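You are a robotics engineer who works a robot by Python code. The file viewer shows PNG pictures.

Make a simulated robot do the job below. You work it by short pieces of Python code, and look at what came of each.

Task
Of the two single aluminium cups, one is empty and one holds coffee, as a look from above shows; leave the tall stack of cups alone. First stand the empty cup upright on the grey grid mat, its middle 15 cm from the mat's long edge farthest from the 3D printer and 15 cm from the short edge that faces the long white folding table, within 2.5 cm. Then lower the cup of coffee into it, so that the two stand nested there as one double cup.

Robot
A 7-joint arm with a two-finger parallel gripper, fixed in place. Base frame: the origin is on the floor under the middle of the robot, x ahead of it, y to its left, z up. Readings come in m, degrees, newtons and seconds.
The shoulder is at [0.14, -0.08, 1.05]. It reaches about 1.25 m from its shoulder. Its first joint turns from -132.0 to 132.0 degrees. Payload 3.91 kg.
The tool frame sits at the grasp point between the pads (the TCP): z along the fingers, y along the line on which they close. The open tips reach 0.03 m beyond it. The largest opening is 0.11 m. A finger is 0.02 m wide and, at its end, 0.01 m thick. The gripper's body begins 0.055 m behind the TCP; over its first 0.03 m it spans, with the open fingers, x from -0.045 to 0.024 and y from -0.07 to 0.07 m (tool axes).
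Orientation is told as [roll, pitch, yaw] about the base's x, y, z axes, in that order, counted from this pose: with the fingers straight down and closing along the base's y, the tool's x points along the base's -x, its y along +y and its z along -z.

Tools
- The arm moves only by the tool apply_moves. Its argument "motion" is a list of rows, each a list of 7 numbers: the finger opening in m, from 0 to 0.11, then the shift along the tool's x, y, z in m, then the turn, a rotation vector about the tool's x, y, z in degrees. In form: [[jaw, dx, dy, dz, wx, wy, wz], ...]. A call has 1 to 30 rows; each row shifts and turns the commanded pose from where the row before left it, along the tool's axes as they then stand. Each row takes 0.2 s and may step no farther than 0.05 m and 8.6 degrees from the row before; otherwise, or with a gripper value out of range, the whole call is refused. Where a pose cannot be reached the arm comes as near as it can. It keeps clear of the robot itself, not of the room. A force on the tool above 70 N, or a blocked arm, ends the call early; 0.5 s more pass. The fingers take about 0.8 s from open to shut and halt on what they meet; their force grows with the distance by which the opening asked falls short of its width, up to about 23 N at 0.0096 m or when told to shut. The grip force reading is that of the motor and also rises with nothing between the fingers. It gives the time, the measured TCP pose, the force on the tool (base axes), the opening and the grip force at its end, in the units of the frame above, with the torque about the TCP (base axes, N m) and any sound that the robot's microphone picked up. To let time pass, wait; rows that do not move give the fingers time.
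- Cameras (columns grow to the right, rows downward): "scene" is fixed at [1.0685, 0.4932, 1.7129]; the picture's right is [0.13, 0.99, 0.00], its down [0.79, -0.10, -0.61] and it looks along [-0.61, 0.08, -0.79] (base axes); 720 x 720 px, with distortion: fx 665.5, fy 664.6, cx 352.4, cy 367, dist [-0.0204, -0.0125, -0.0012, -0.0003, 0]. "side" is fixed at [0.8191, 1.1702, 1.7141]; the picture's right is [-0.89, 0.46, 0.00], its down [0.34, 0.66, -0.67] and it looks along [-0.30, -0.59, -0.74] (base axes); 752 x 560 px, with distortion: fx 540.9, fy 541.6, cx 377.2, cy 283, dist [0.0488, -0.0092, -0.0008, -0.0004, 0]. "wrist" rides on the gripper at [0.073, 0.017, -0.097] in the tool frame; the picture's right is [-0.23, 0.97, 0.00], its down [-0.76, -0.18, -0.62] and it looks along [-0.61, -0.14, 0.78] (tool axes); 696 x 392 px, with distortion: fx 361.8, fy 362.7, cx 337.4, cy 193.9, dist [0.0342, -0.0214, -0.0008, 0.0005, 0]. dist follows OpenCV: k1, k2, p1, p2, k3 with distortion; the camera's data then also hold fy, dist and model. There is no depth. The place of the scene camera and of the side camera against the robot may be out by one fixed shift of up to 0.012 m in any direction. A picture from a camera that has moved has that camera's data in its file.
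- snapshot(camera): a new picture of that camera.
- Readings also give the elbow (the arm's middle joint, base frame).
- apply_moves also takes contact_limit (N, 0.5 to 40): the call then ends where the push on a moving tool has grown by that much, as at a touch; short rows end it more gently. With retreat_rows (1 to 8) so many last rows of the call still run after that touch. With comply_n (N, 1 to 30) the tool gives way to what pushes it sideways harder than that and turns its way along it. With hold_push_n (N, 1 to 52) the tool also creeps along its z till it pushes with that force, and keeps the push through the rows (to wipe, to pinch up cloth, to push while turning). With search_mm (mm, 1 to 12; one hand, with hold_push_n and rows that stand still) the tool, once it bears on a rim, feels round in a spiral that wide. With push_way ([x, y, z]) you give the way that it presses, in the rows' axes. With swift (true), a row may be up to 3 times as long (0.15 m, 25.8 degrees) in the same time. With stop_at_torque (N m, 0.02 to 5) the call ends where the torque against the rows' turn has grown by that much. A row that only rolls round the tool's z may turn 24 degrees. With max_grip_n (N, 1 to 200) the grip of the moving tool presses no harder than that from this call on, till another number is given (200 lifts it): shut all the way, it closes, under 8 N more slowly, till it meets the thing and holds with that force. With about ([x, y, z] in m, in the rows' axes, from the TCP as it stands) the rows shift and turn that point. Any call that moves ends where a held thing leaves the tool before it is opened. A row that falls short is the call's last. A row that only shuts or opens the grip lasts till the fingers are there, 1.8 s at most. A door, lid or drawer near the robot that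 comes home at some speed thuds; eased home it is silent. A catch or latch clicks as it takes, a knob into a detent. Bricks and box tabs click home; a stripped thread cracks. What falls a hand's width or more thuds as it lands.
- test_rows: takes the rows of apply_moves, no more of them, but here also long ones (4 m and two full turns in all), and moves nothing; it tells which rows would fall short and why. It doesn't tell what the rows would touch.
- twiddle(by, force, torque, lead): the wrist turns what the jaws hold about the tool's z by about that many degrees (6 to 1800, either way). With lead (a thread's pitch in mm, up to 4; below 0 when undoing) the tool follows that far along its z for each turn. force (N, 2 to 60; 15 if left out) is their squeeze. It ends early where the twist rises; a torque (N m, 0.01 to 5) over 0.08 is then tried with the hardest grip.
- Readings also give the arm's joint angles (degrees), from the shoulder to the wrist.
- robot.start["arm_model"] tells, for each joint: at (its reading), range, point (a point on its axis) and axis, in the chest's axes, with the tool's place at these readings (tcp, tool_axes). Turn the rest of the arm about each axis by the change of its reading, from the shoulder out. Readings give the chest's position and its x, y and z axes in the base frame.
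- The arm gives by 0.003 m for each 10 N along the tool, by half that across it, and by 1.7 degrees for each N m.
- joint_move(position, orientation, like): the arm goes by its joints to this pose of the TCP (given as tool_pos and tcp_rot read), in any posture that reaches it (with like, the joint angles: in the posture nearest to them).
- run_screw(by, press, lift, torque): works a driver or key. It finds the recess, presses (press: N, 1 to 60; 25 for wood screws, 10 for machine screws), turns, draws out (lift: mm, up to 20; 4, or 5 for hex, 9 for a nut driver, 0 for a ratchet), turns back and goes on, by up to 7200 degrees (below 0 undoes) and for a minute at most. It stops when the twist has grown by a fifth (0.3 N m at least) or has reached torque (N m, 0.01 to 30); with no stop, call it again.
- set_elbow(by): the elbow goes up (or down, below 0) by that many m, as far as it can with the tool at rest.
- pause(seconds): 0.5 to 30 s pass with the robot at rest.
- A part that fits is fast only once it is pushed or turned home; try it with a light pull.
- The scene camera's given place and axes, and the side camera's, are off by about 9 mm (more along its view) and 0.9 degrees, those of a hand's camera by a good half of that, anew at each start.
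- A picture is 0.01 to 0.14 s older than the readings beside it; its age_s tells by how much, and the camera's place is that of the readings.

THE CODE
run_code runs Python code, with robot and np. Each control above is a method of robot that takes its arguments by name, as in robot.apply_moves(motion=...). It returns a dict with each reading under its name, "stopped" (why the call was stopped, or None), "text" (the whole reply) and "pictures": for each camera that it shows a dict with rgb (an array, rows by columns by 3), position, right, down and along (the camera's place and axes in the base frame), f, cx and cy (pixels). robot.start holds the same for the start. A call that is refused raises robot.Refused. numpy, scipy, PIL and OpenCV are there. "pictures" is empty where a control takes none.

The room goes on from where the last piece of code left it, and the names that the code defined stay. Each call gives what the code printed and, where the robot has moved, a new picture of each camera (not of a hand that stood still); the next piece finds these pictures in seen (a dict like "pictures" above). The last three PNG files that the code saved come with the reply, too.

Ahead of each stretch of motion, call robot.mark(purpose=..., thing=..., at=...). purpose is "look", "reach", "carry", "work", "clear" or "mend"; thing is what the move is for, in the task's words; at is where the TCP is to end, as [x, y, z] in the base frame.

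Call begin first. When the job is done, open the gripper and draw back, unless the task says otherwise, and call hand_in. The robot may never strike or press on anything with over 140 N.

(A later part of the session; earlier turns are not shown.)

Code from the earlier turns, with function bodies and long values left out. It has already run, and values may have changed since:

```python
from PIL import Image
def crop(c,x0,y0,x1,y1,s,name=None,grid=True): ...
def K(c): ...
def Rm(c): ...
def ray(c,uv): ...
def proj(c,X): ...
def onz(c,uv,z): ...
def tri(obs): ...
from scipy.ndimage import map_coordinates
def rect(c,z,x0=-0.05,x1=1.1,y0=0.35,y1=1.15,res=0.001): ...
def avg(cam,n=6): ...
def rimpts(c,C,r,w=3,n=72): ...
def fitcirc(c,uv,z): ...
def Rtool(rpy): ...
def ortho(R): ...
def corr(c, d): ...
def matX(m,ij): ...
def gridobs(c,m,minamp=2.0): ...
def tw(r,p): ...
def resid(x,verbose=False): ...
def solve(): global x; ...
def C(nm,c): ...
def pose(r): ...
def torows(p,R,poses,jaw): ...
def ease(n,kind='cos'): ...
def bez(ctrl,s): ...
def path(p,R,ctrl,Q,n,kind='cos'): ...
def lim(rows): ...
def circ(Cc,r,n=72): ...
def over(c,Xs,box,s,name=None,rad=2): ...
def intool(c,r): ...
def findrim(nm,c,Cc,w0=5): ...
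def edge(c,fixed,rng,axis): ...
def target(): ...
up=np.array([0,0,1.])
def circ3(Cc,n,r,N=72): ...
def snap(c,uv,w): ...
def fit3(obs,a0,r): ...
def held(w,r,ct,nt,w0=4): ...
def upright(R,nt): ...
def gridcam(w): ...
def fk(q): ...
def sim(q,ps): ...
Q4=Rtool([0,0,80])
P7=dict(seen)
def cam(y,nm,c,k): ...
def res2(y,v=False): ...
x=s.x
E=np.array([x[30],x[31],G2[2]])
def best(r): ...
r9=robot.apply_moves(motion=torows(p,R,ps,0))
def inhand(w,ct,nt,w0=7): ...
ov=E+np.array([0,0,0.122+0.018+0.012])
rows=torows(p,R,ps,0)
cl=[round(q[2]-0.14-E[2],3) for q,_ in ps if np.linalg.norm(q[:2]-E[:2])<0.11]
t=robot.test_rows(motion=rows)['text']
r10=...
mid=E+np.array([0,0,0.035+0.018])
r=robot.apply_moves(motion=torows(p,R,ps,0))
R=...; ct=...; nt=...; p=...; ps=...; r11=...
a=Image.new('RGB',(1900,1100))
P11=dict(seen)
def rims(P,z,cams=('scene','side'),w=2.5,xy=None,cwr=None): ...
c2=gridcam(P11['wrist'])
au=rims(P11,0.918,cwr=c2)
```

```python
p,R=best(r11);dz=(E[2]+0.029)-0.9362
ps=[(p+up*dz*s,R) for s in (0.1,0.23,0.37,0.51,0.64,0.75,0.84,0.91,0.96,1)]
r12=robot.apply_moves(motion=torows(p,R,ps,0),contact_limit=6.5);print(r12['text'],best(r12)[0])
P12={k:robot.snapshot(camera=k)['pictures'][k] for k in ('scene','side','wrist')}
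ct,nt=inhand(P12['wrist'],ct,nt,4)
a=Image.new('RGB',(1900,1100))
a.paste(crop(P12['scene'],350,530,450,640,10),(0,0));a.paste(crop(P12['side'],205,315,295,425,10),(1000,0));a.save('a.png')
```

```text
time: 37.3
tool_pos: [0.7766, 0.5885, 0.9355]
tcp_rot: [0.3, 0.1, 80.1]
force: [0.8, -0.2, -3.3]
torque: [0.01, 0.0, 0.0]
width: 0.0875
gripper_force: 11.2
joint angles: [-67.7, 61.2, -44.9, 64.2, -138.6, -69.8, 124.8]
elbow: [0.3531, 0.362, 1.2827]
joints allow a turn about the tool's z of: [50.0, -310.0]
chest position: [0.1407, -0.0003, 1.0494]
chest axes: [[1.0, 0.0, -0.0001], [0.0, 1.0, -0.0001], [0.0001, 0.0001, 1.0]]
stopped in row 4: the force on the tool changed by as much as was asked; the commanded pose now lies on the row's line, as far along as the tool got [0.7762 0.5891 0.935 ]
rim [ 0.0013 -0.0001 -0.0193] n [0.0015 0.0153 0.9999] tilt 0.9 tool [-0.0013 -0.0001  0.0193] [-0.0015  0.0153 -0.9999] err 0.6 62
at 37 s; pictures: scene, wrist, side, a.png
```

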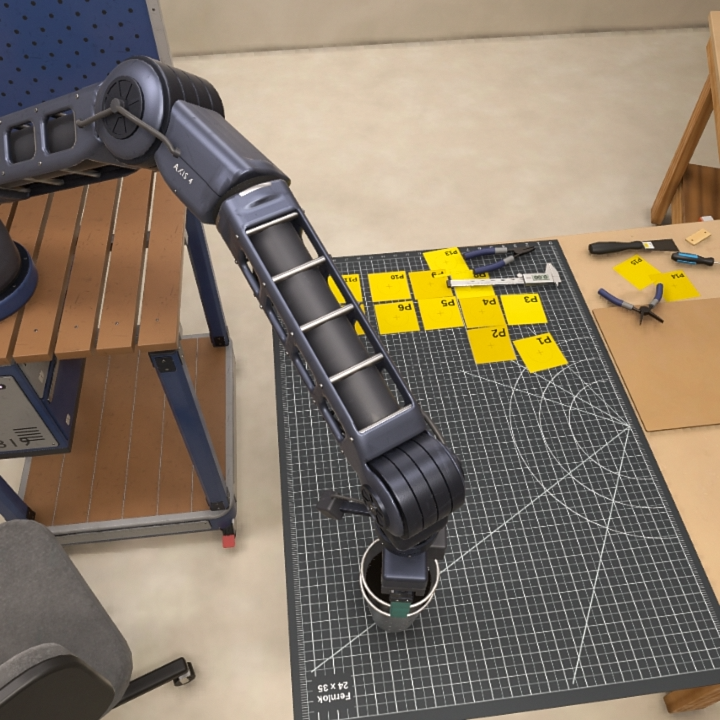

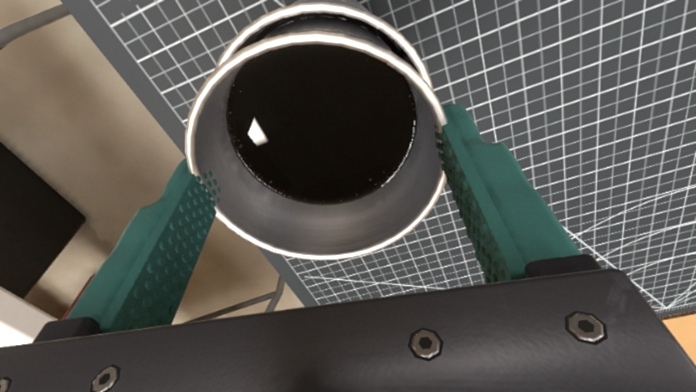

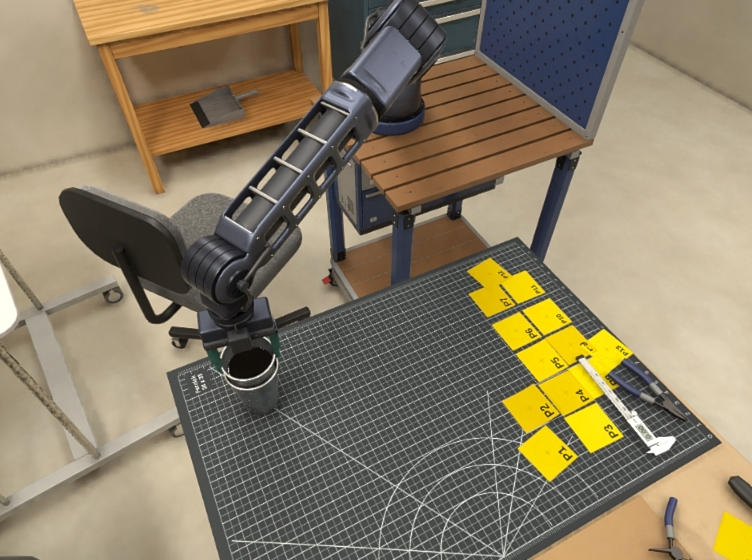

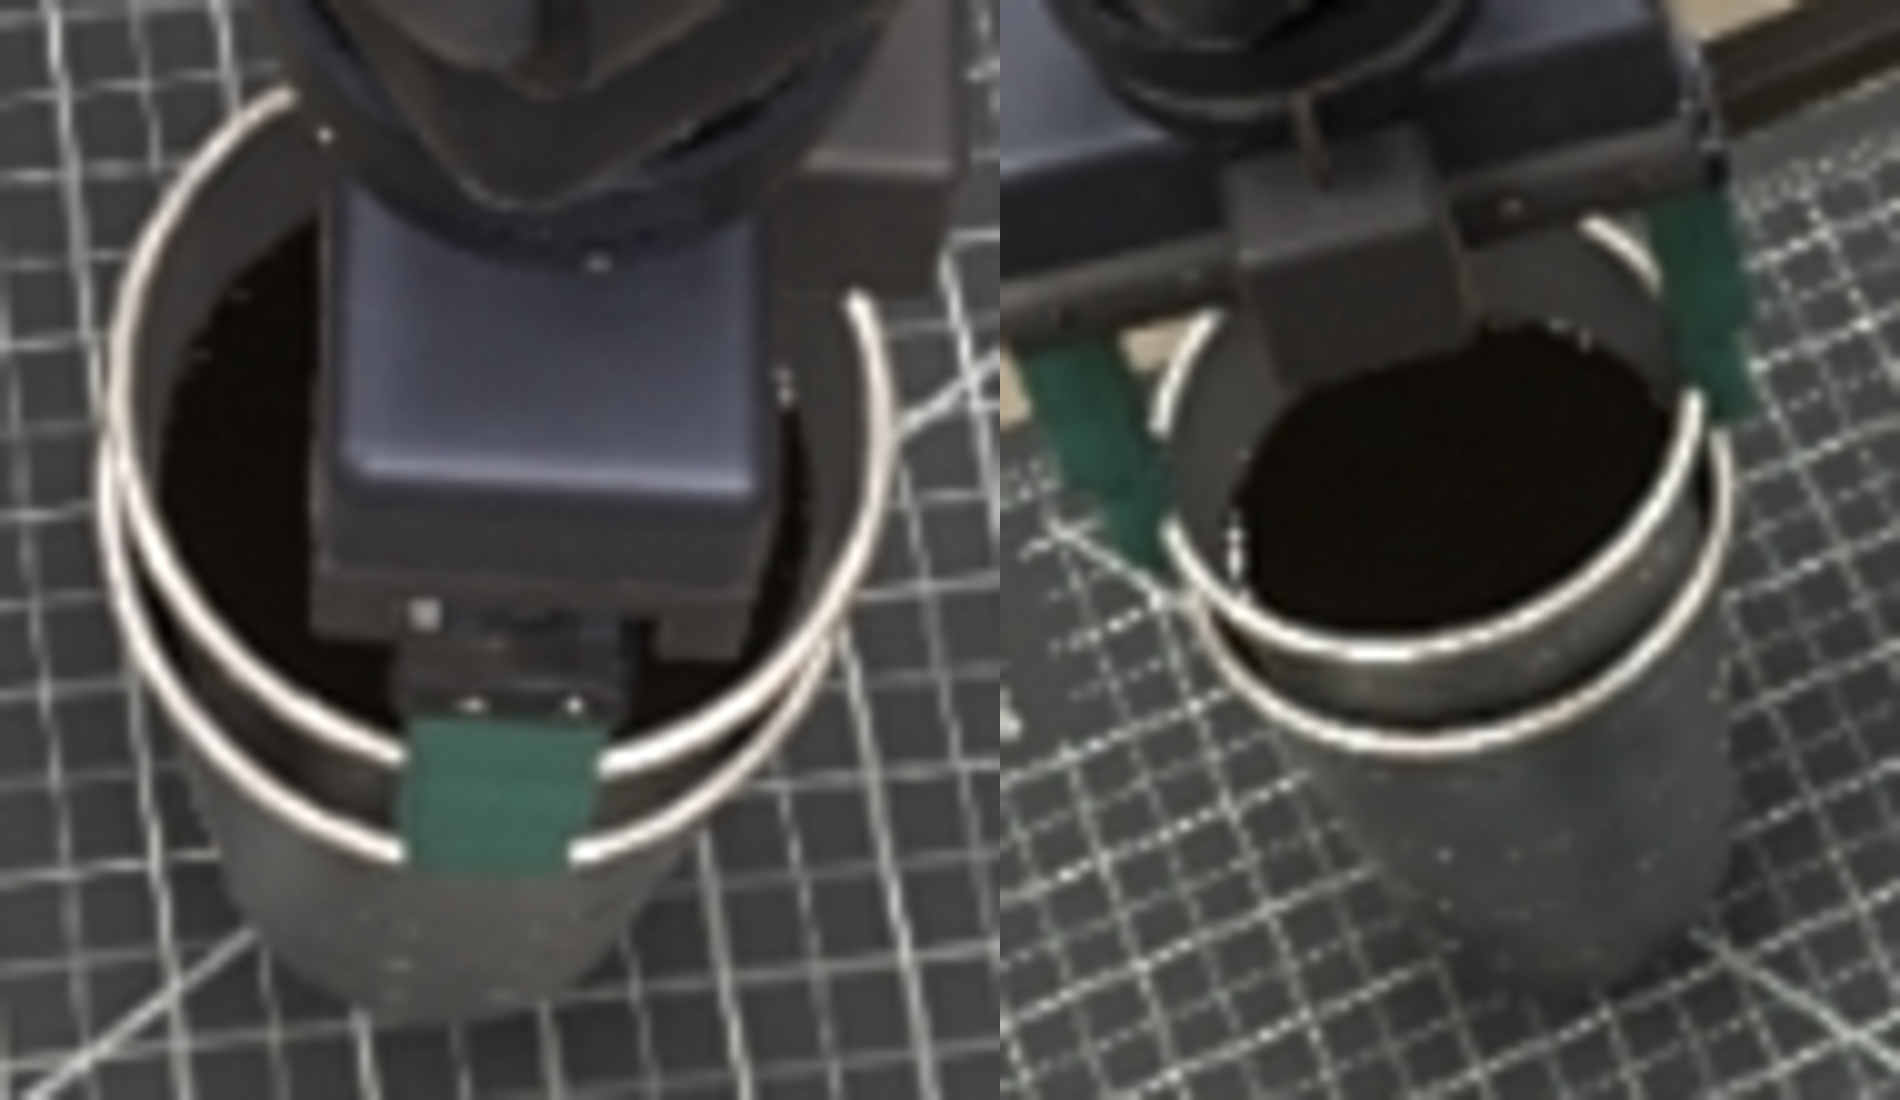

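```python
robot.mark(purpose='work',thing='cup of coffee',at=[0.776,0.589,0.933])
r13=robot.apply_moves(motion=[[0,0,0,0,0,0,0]]*6,hold_push_n=6);print(r13['text'],best(r13)[0])
P13={k:robot.snapshot(camera=k)['pictures'][k] for k in ('scene','side','wrist')}
ct,nt=inhand(P13['wrist'],ct,nt,4)
rims(P13,E[2]);rims(P13,best(r13)[0][2]-ct[2]+0.001)
```

```text
time: 39.1
tool_pos: [0.7759, 0.5899, 0.9339]
tcp_rot: [0.0, -0.1, 80.1]
force: [0.0, 0.2, 2.1]
mean force: [-0.05, -0.02, 1.7]
torque: [0.01, 0.05, 0.01]
width: 0.0875
gripper_force: 11.1
joint angles: [-67.9, 61.1, -45.0, 64.7, -138.5, -69.3, 124.7]
elbow: [0.3547, 0.3587, 1.2851]
joints allow a turn about the tool's z of: [50.0, -310.0]
chest position: [0.1406, -0.0004, 1.0494]
chest axes: [[1.0, 0.0, 0.0], [0.0, 1.0, 0.0], [0.0, 0.0, 1.0]] [0.7756 0.5891 0.9337]
rim [ 0.0013 -0.     -0.0195] n [-0.0032  0.0206  0.9998] tilt 1.2 tool [-0.0013 -0.      0.0195] [ 0.0032  0.0206 -0.9998] err 0.87 62
[ 0.7757  0.5883  0.8839  0.0083 -0.0018] 0.22 [43, 48]
[0.7754 0.5891 0.9182 0.0295 0.048 ] 0.19 [42, 49]
at 39 s; pictures: scene, wrist, side
```

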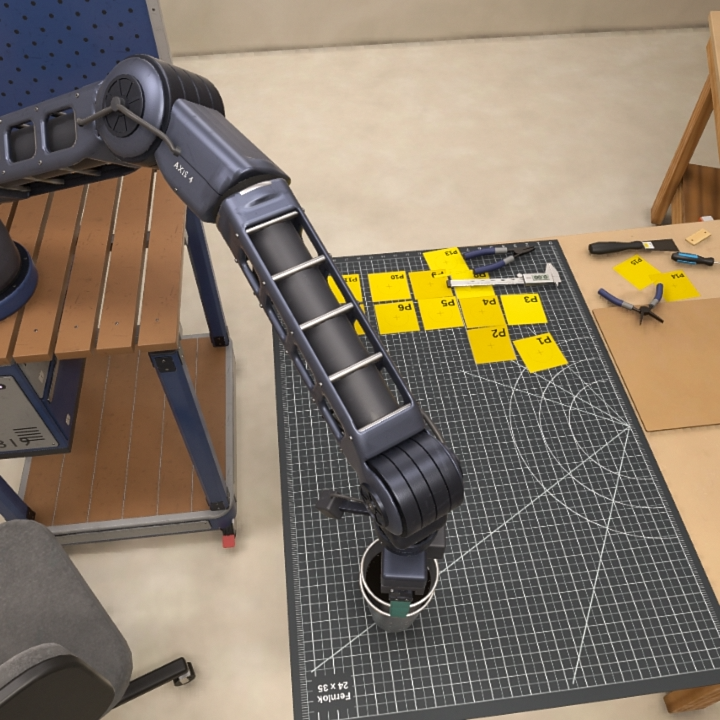

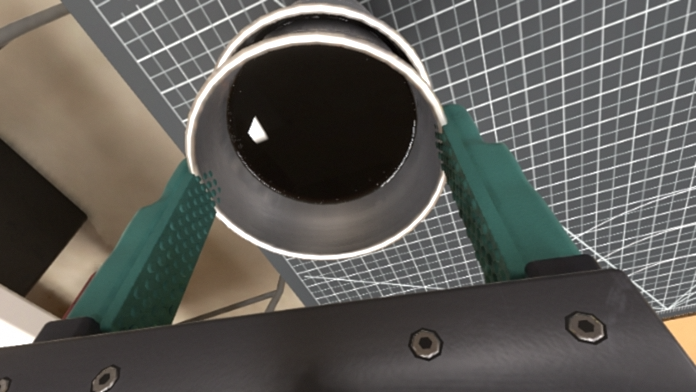

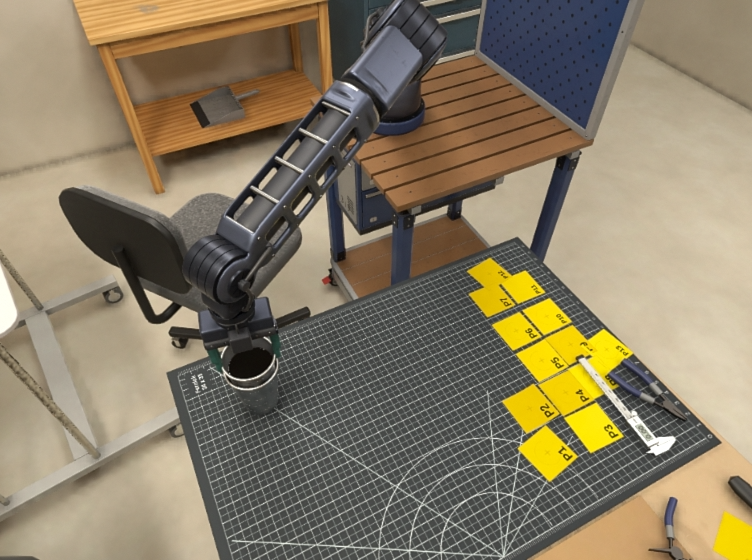

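```python
p,R=best(r13);out=p+np.array([-0.07,-0.05,0.15])
robot.mark(purpose='clear',thing='cup of coffee',at=out.round(4).tolist())
r=robot.apply_moves(motion=[[0.11,0,0,0,0,0,0]]);print(r['text'])
if r['width']>0.107:
    p,R=best(r)
    r14=robot.apply_moves(motion=torows(p,R,path(p,R,[p+0.08*up,p+0.12*up,out],R,9),0.11));print(r14['text'])
P14={k:robot.snapshot(camera=k)['pictures'][k] for k in ('scene','side','wrist')}
al=rims(P14,E[2]);au=rims(P14,0.917)
cor=matX(x[:6],[0.745,-1.265])[0];print('from short edge',cor[0]-al[0],'from long edge',al[1]-cor[1])
a=Image.new('RGB',(1900,1100))
a.paste(crop(P14['scene'],350,525,450,635,10),(0,0));a.paste(crop(P14['side'],205,315,295,425,10),(1000,0));a.save('a.png')
```

```text
time: 40.7
tool_pos: [0.7761, 0.59, 0.9337]
tcp_rot: [0.0, 0.0, 80.1]
force: [0.5, 0.2, 0.1]
mean force: [-0.13, 0.0, -0.68]
torque: [0.03, -0.01, -0.03]
width: 0.1098
gripper_force: 0.0
joint angles: [-67.9, 61.2, -45.0, 64.6, -138.5, -69.4, 124.7]
elbow: [0.3541, 0.3591, 1.2857]
joints allow a turn about the tool's z of: [50.0, -310.0]
chest position: [0.1407, -0.0003, 1.0494]
chest axes: [[1.0, 0.0, -0.0001], [0.0, 1.0, 0.0], [0.0001, 0.0, 1.0]]
time: 43.0
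tool_pos: [0.7051, 0.5386, 1.0828]
tcp_rot: [0.0, 0.0, 80.1]
force: [-0.4, -0.1, -0.7]
torque: [-0.01, 0.01, 0.02]
width: 0.1098
gripper_force: 0.1
joint angles: [-76.3, 46.6, -50.5, 77.0, -144.0, -72.8, 124.3]
elbow: [0.2714, 0.3112, 1.4011]
joints allow a turn about the tool's z of: [60.0, -300.0]
chest position: [0.1406, -0.0003, 1.0494]
chest axes: [[1.0, 0.0, 0.0], [0.0, 1.0, -0.0001], [0.0, 0.0001, 1.0]]
[0.7756 0.5883 0.8841 0.0069 0.0037] 0.2 [48, 48]
[0.7756 0.5892 0.916  0.0032 0.0028] 0.13 [52, 53]
from short edge 0.15042268902120015 from long edge 0.1479416850413217
at 43 s; pictures: scene, wrist, side, a.png
```

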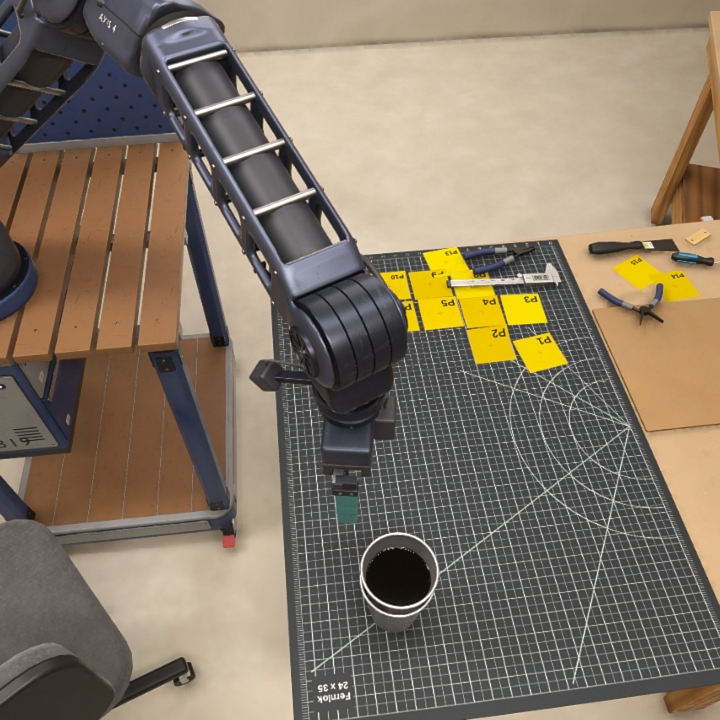

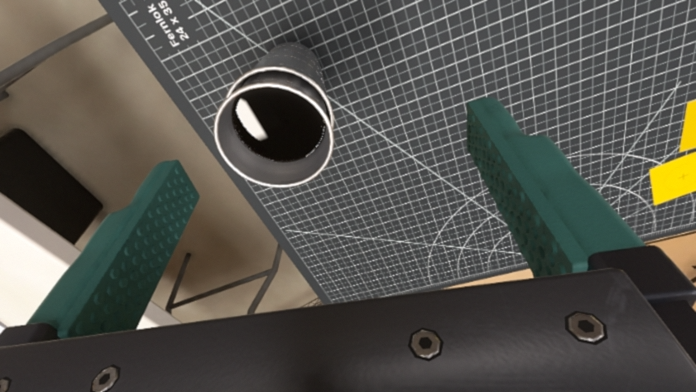

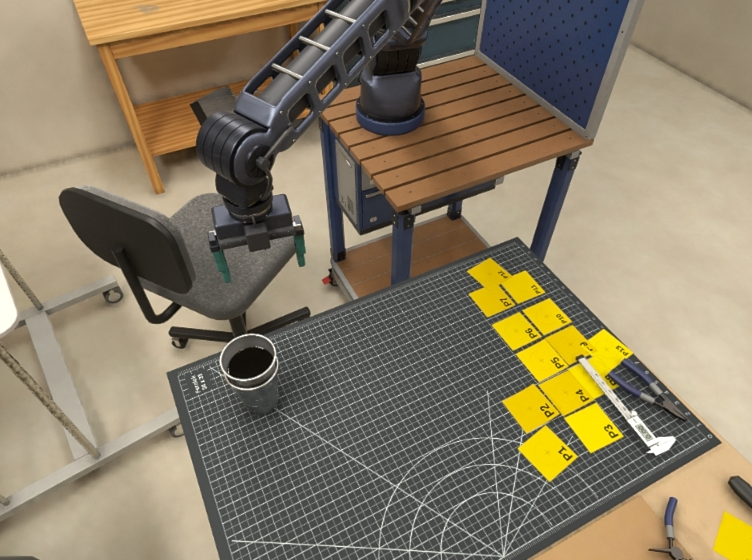

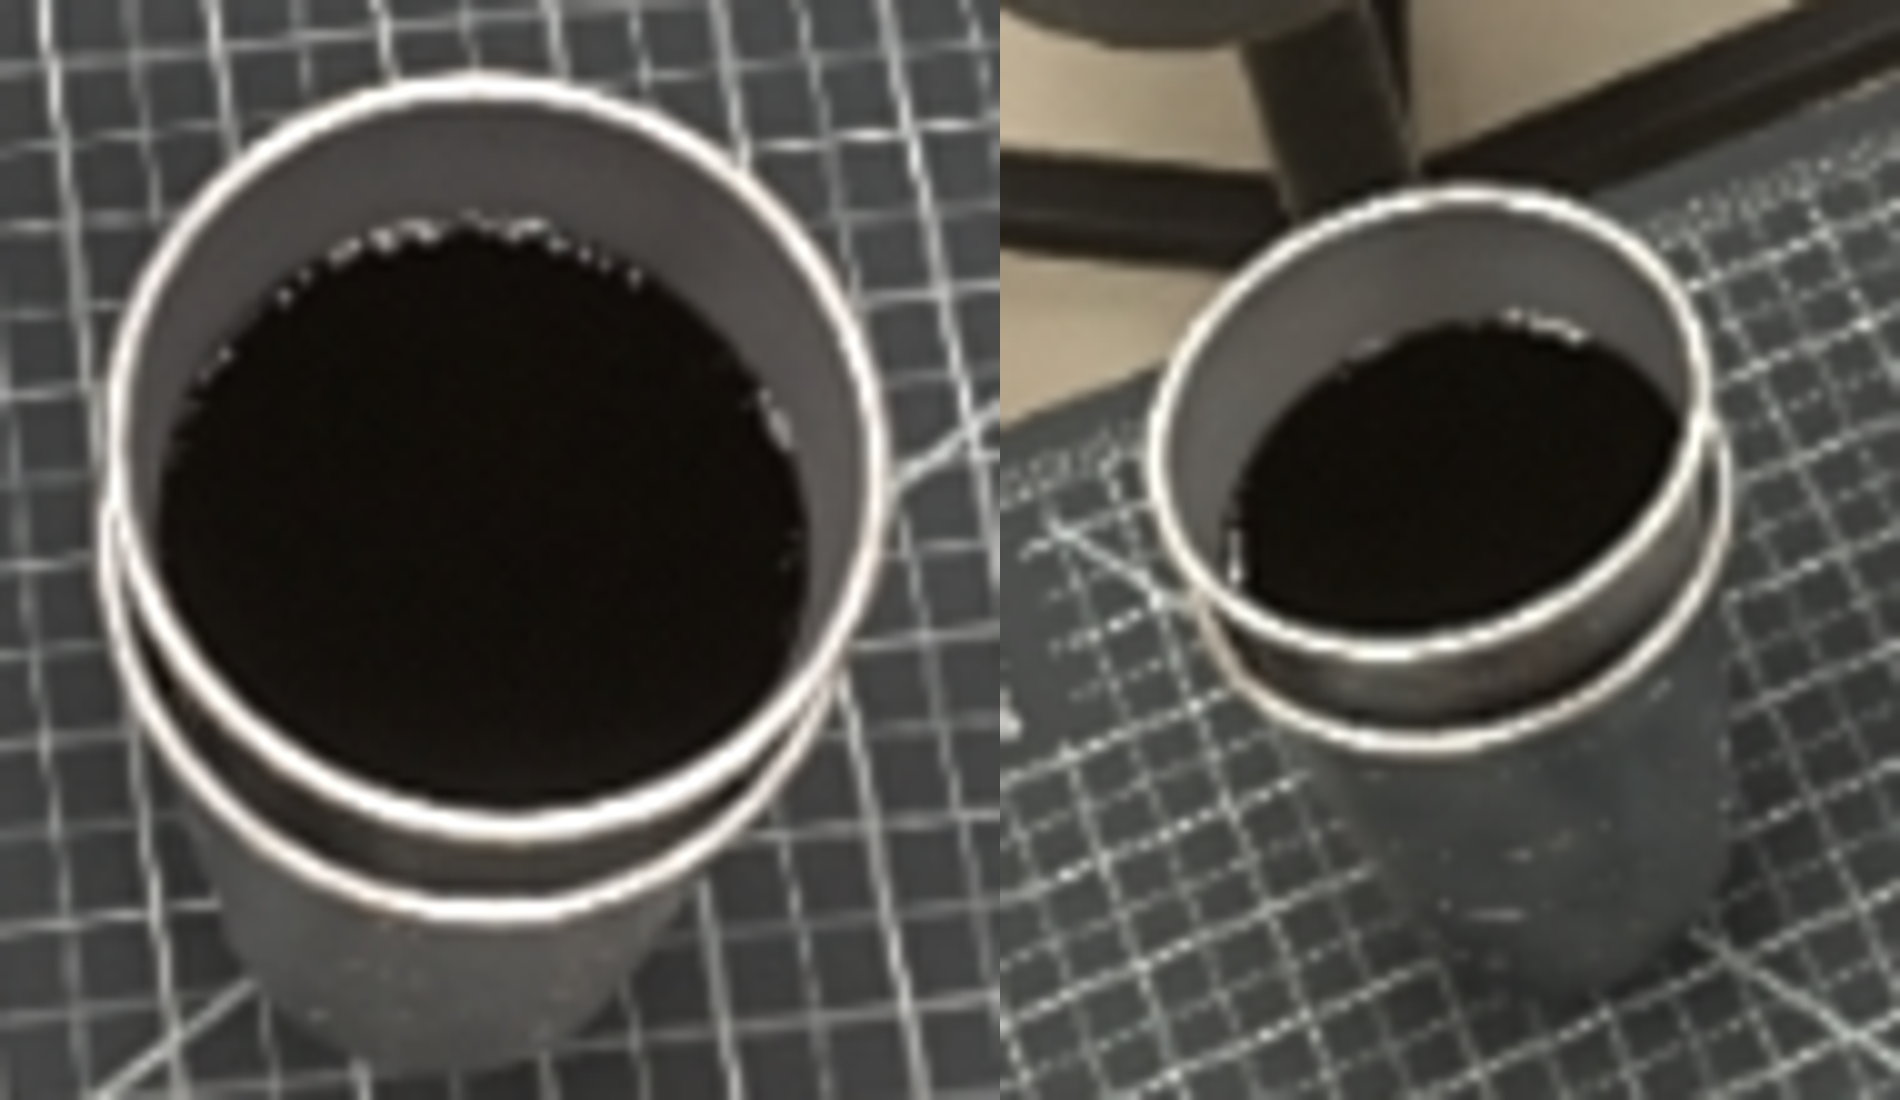

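Request:
hand_in()

```text
Handed in.
```

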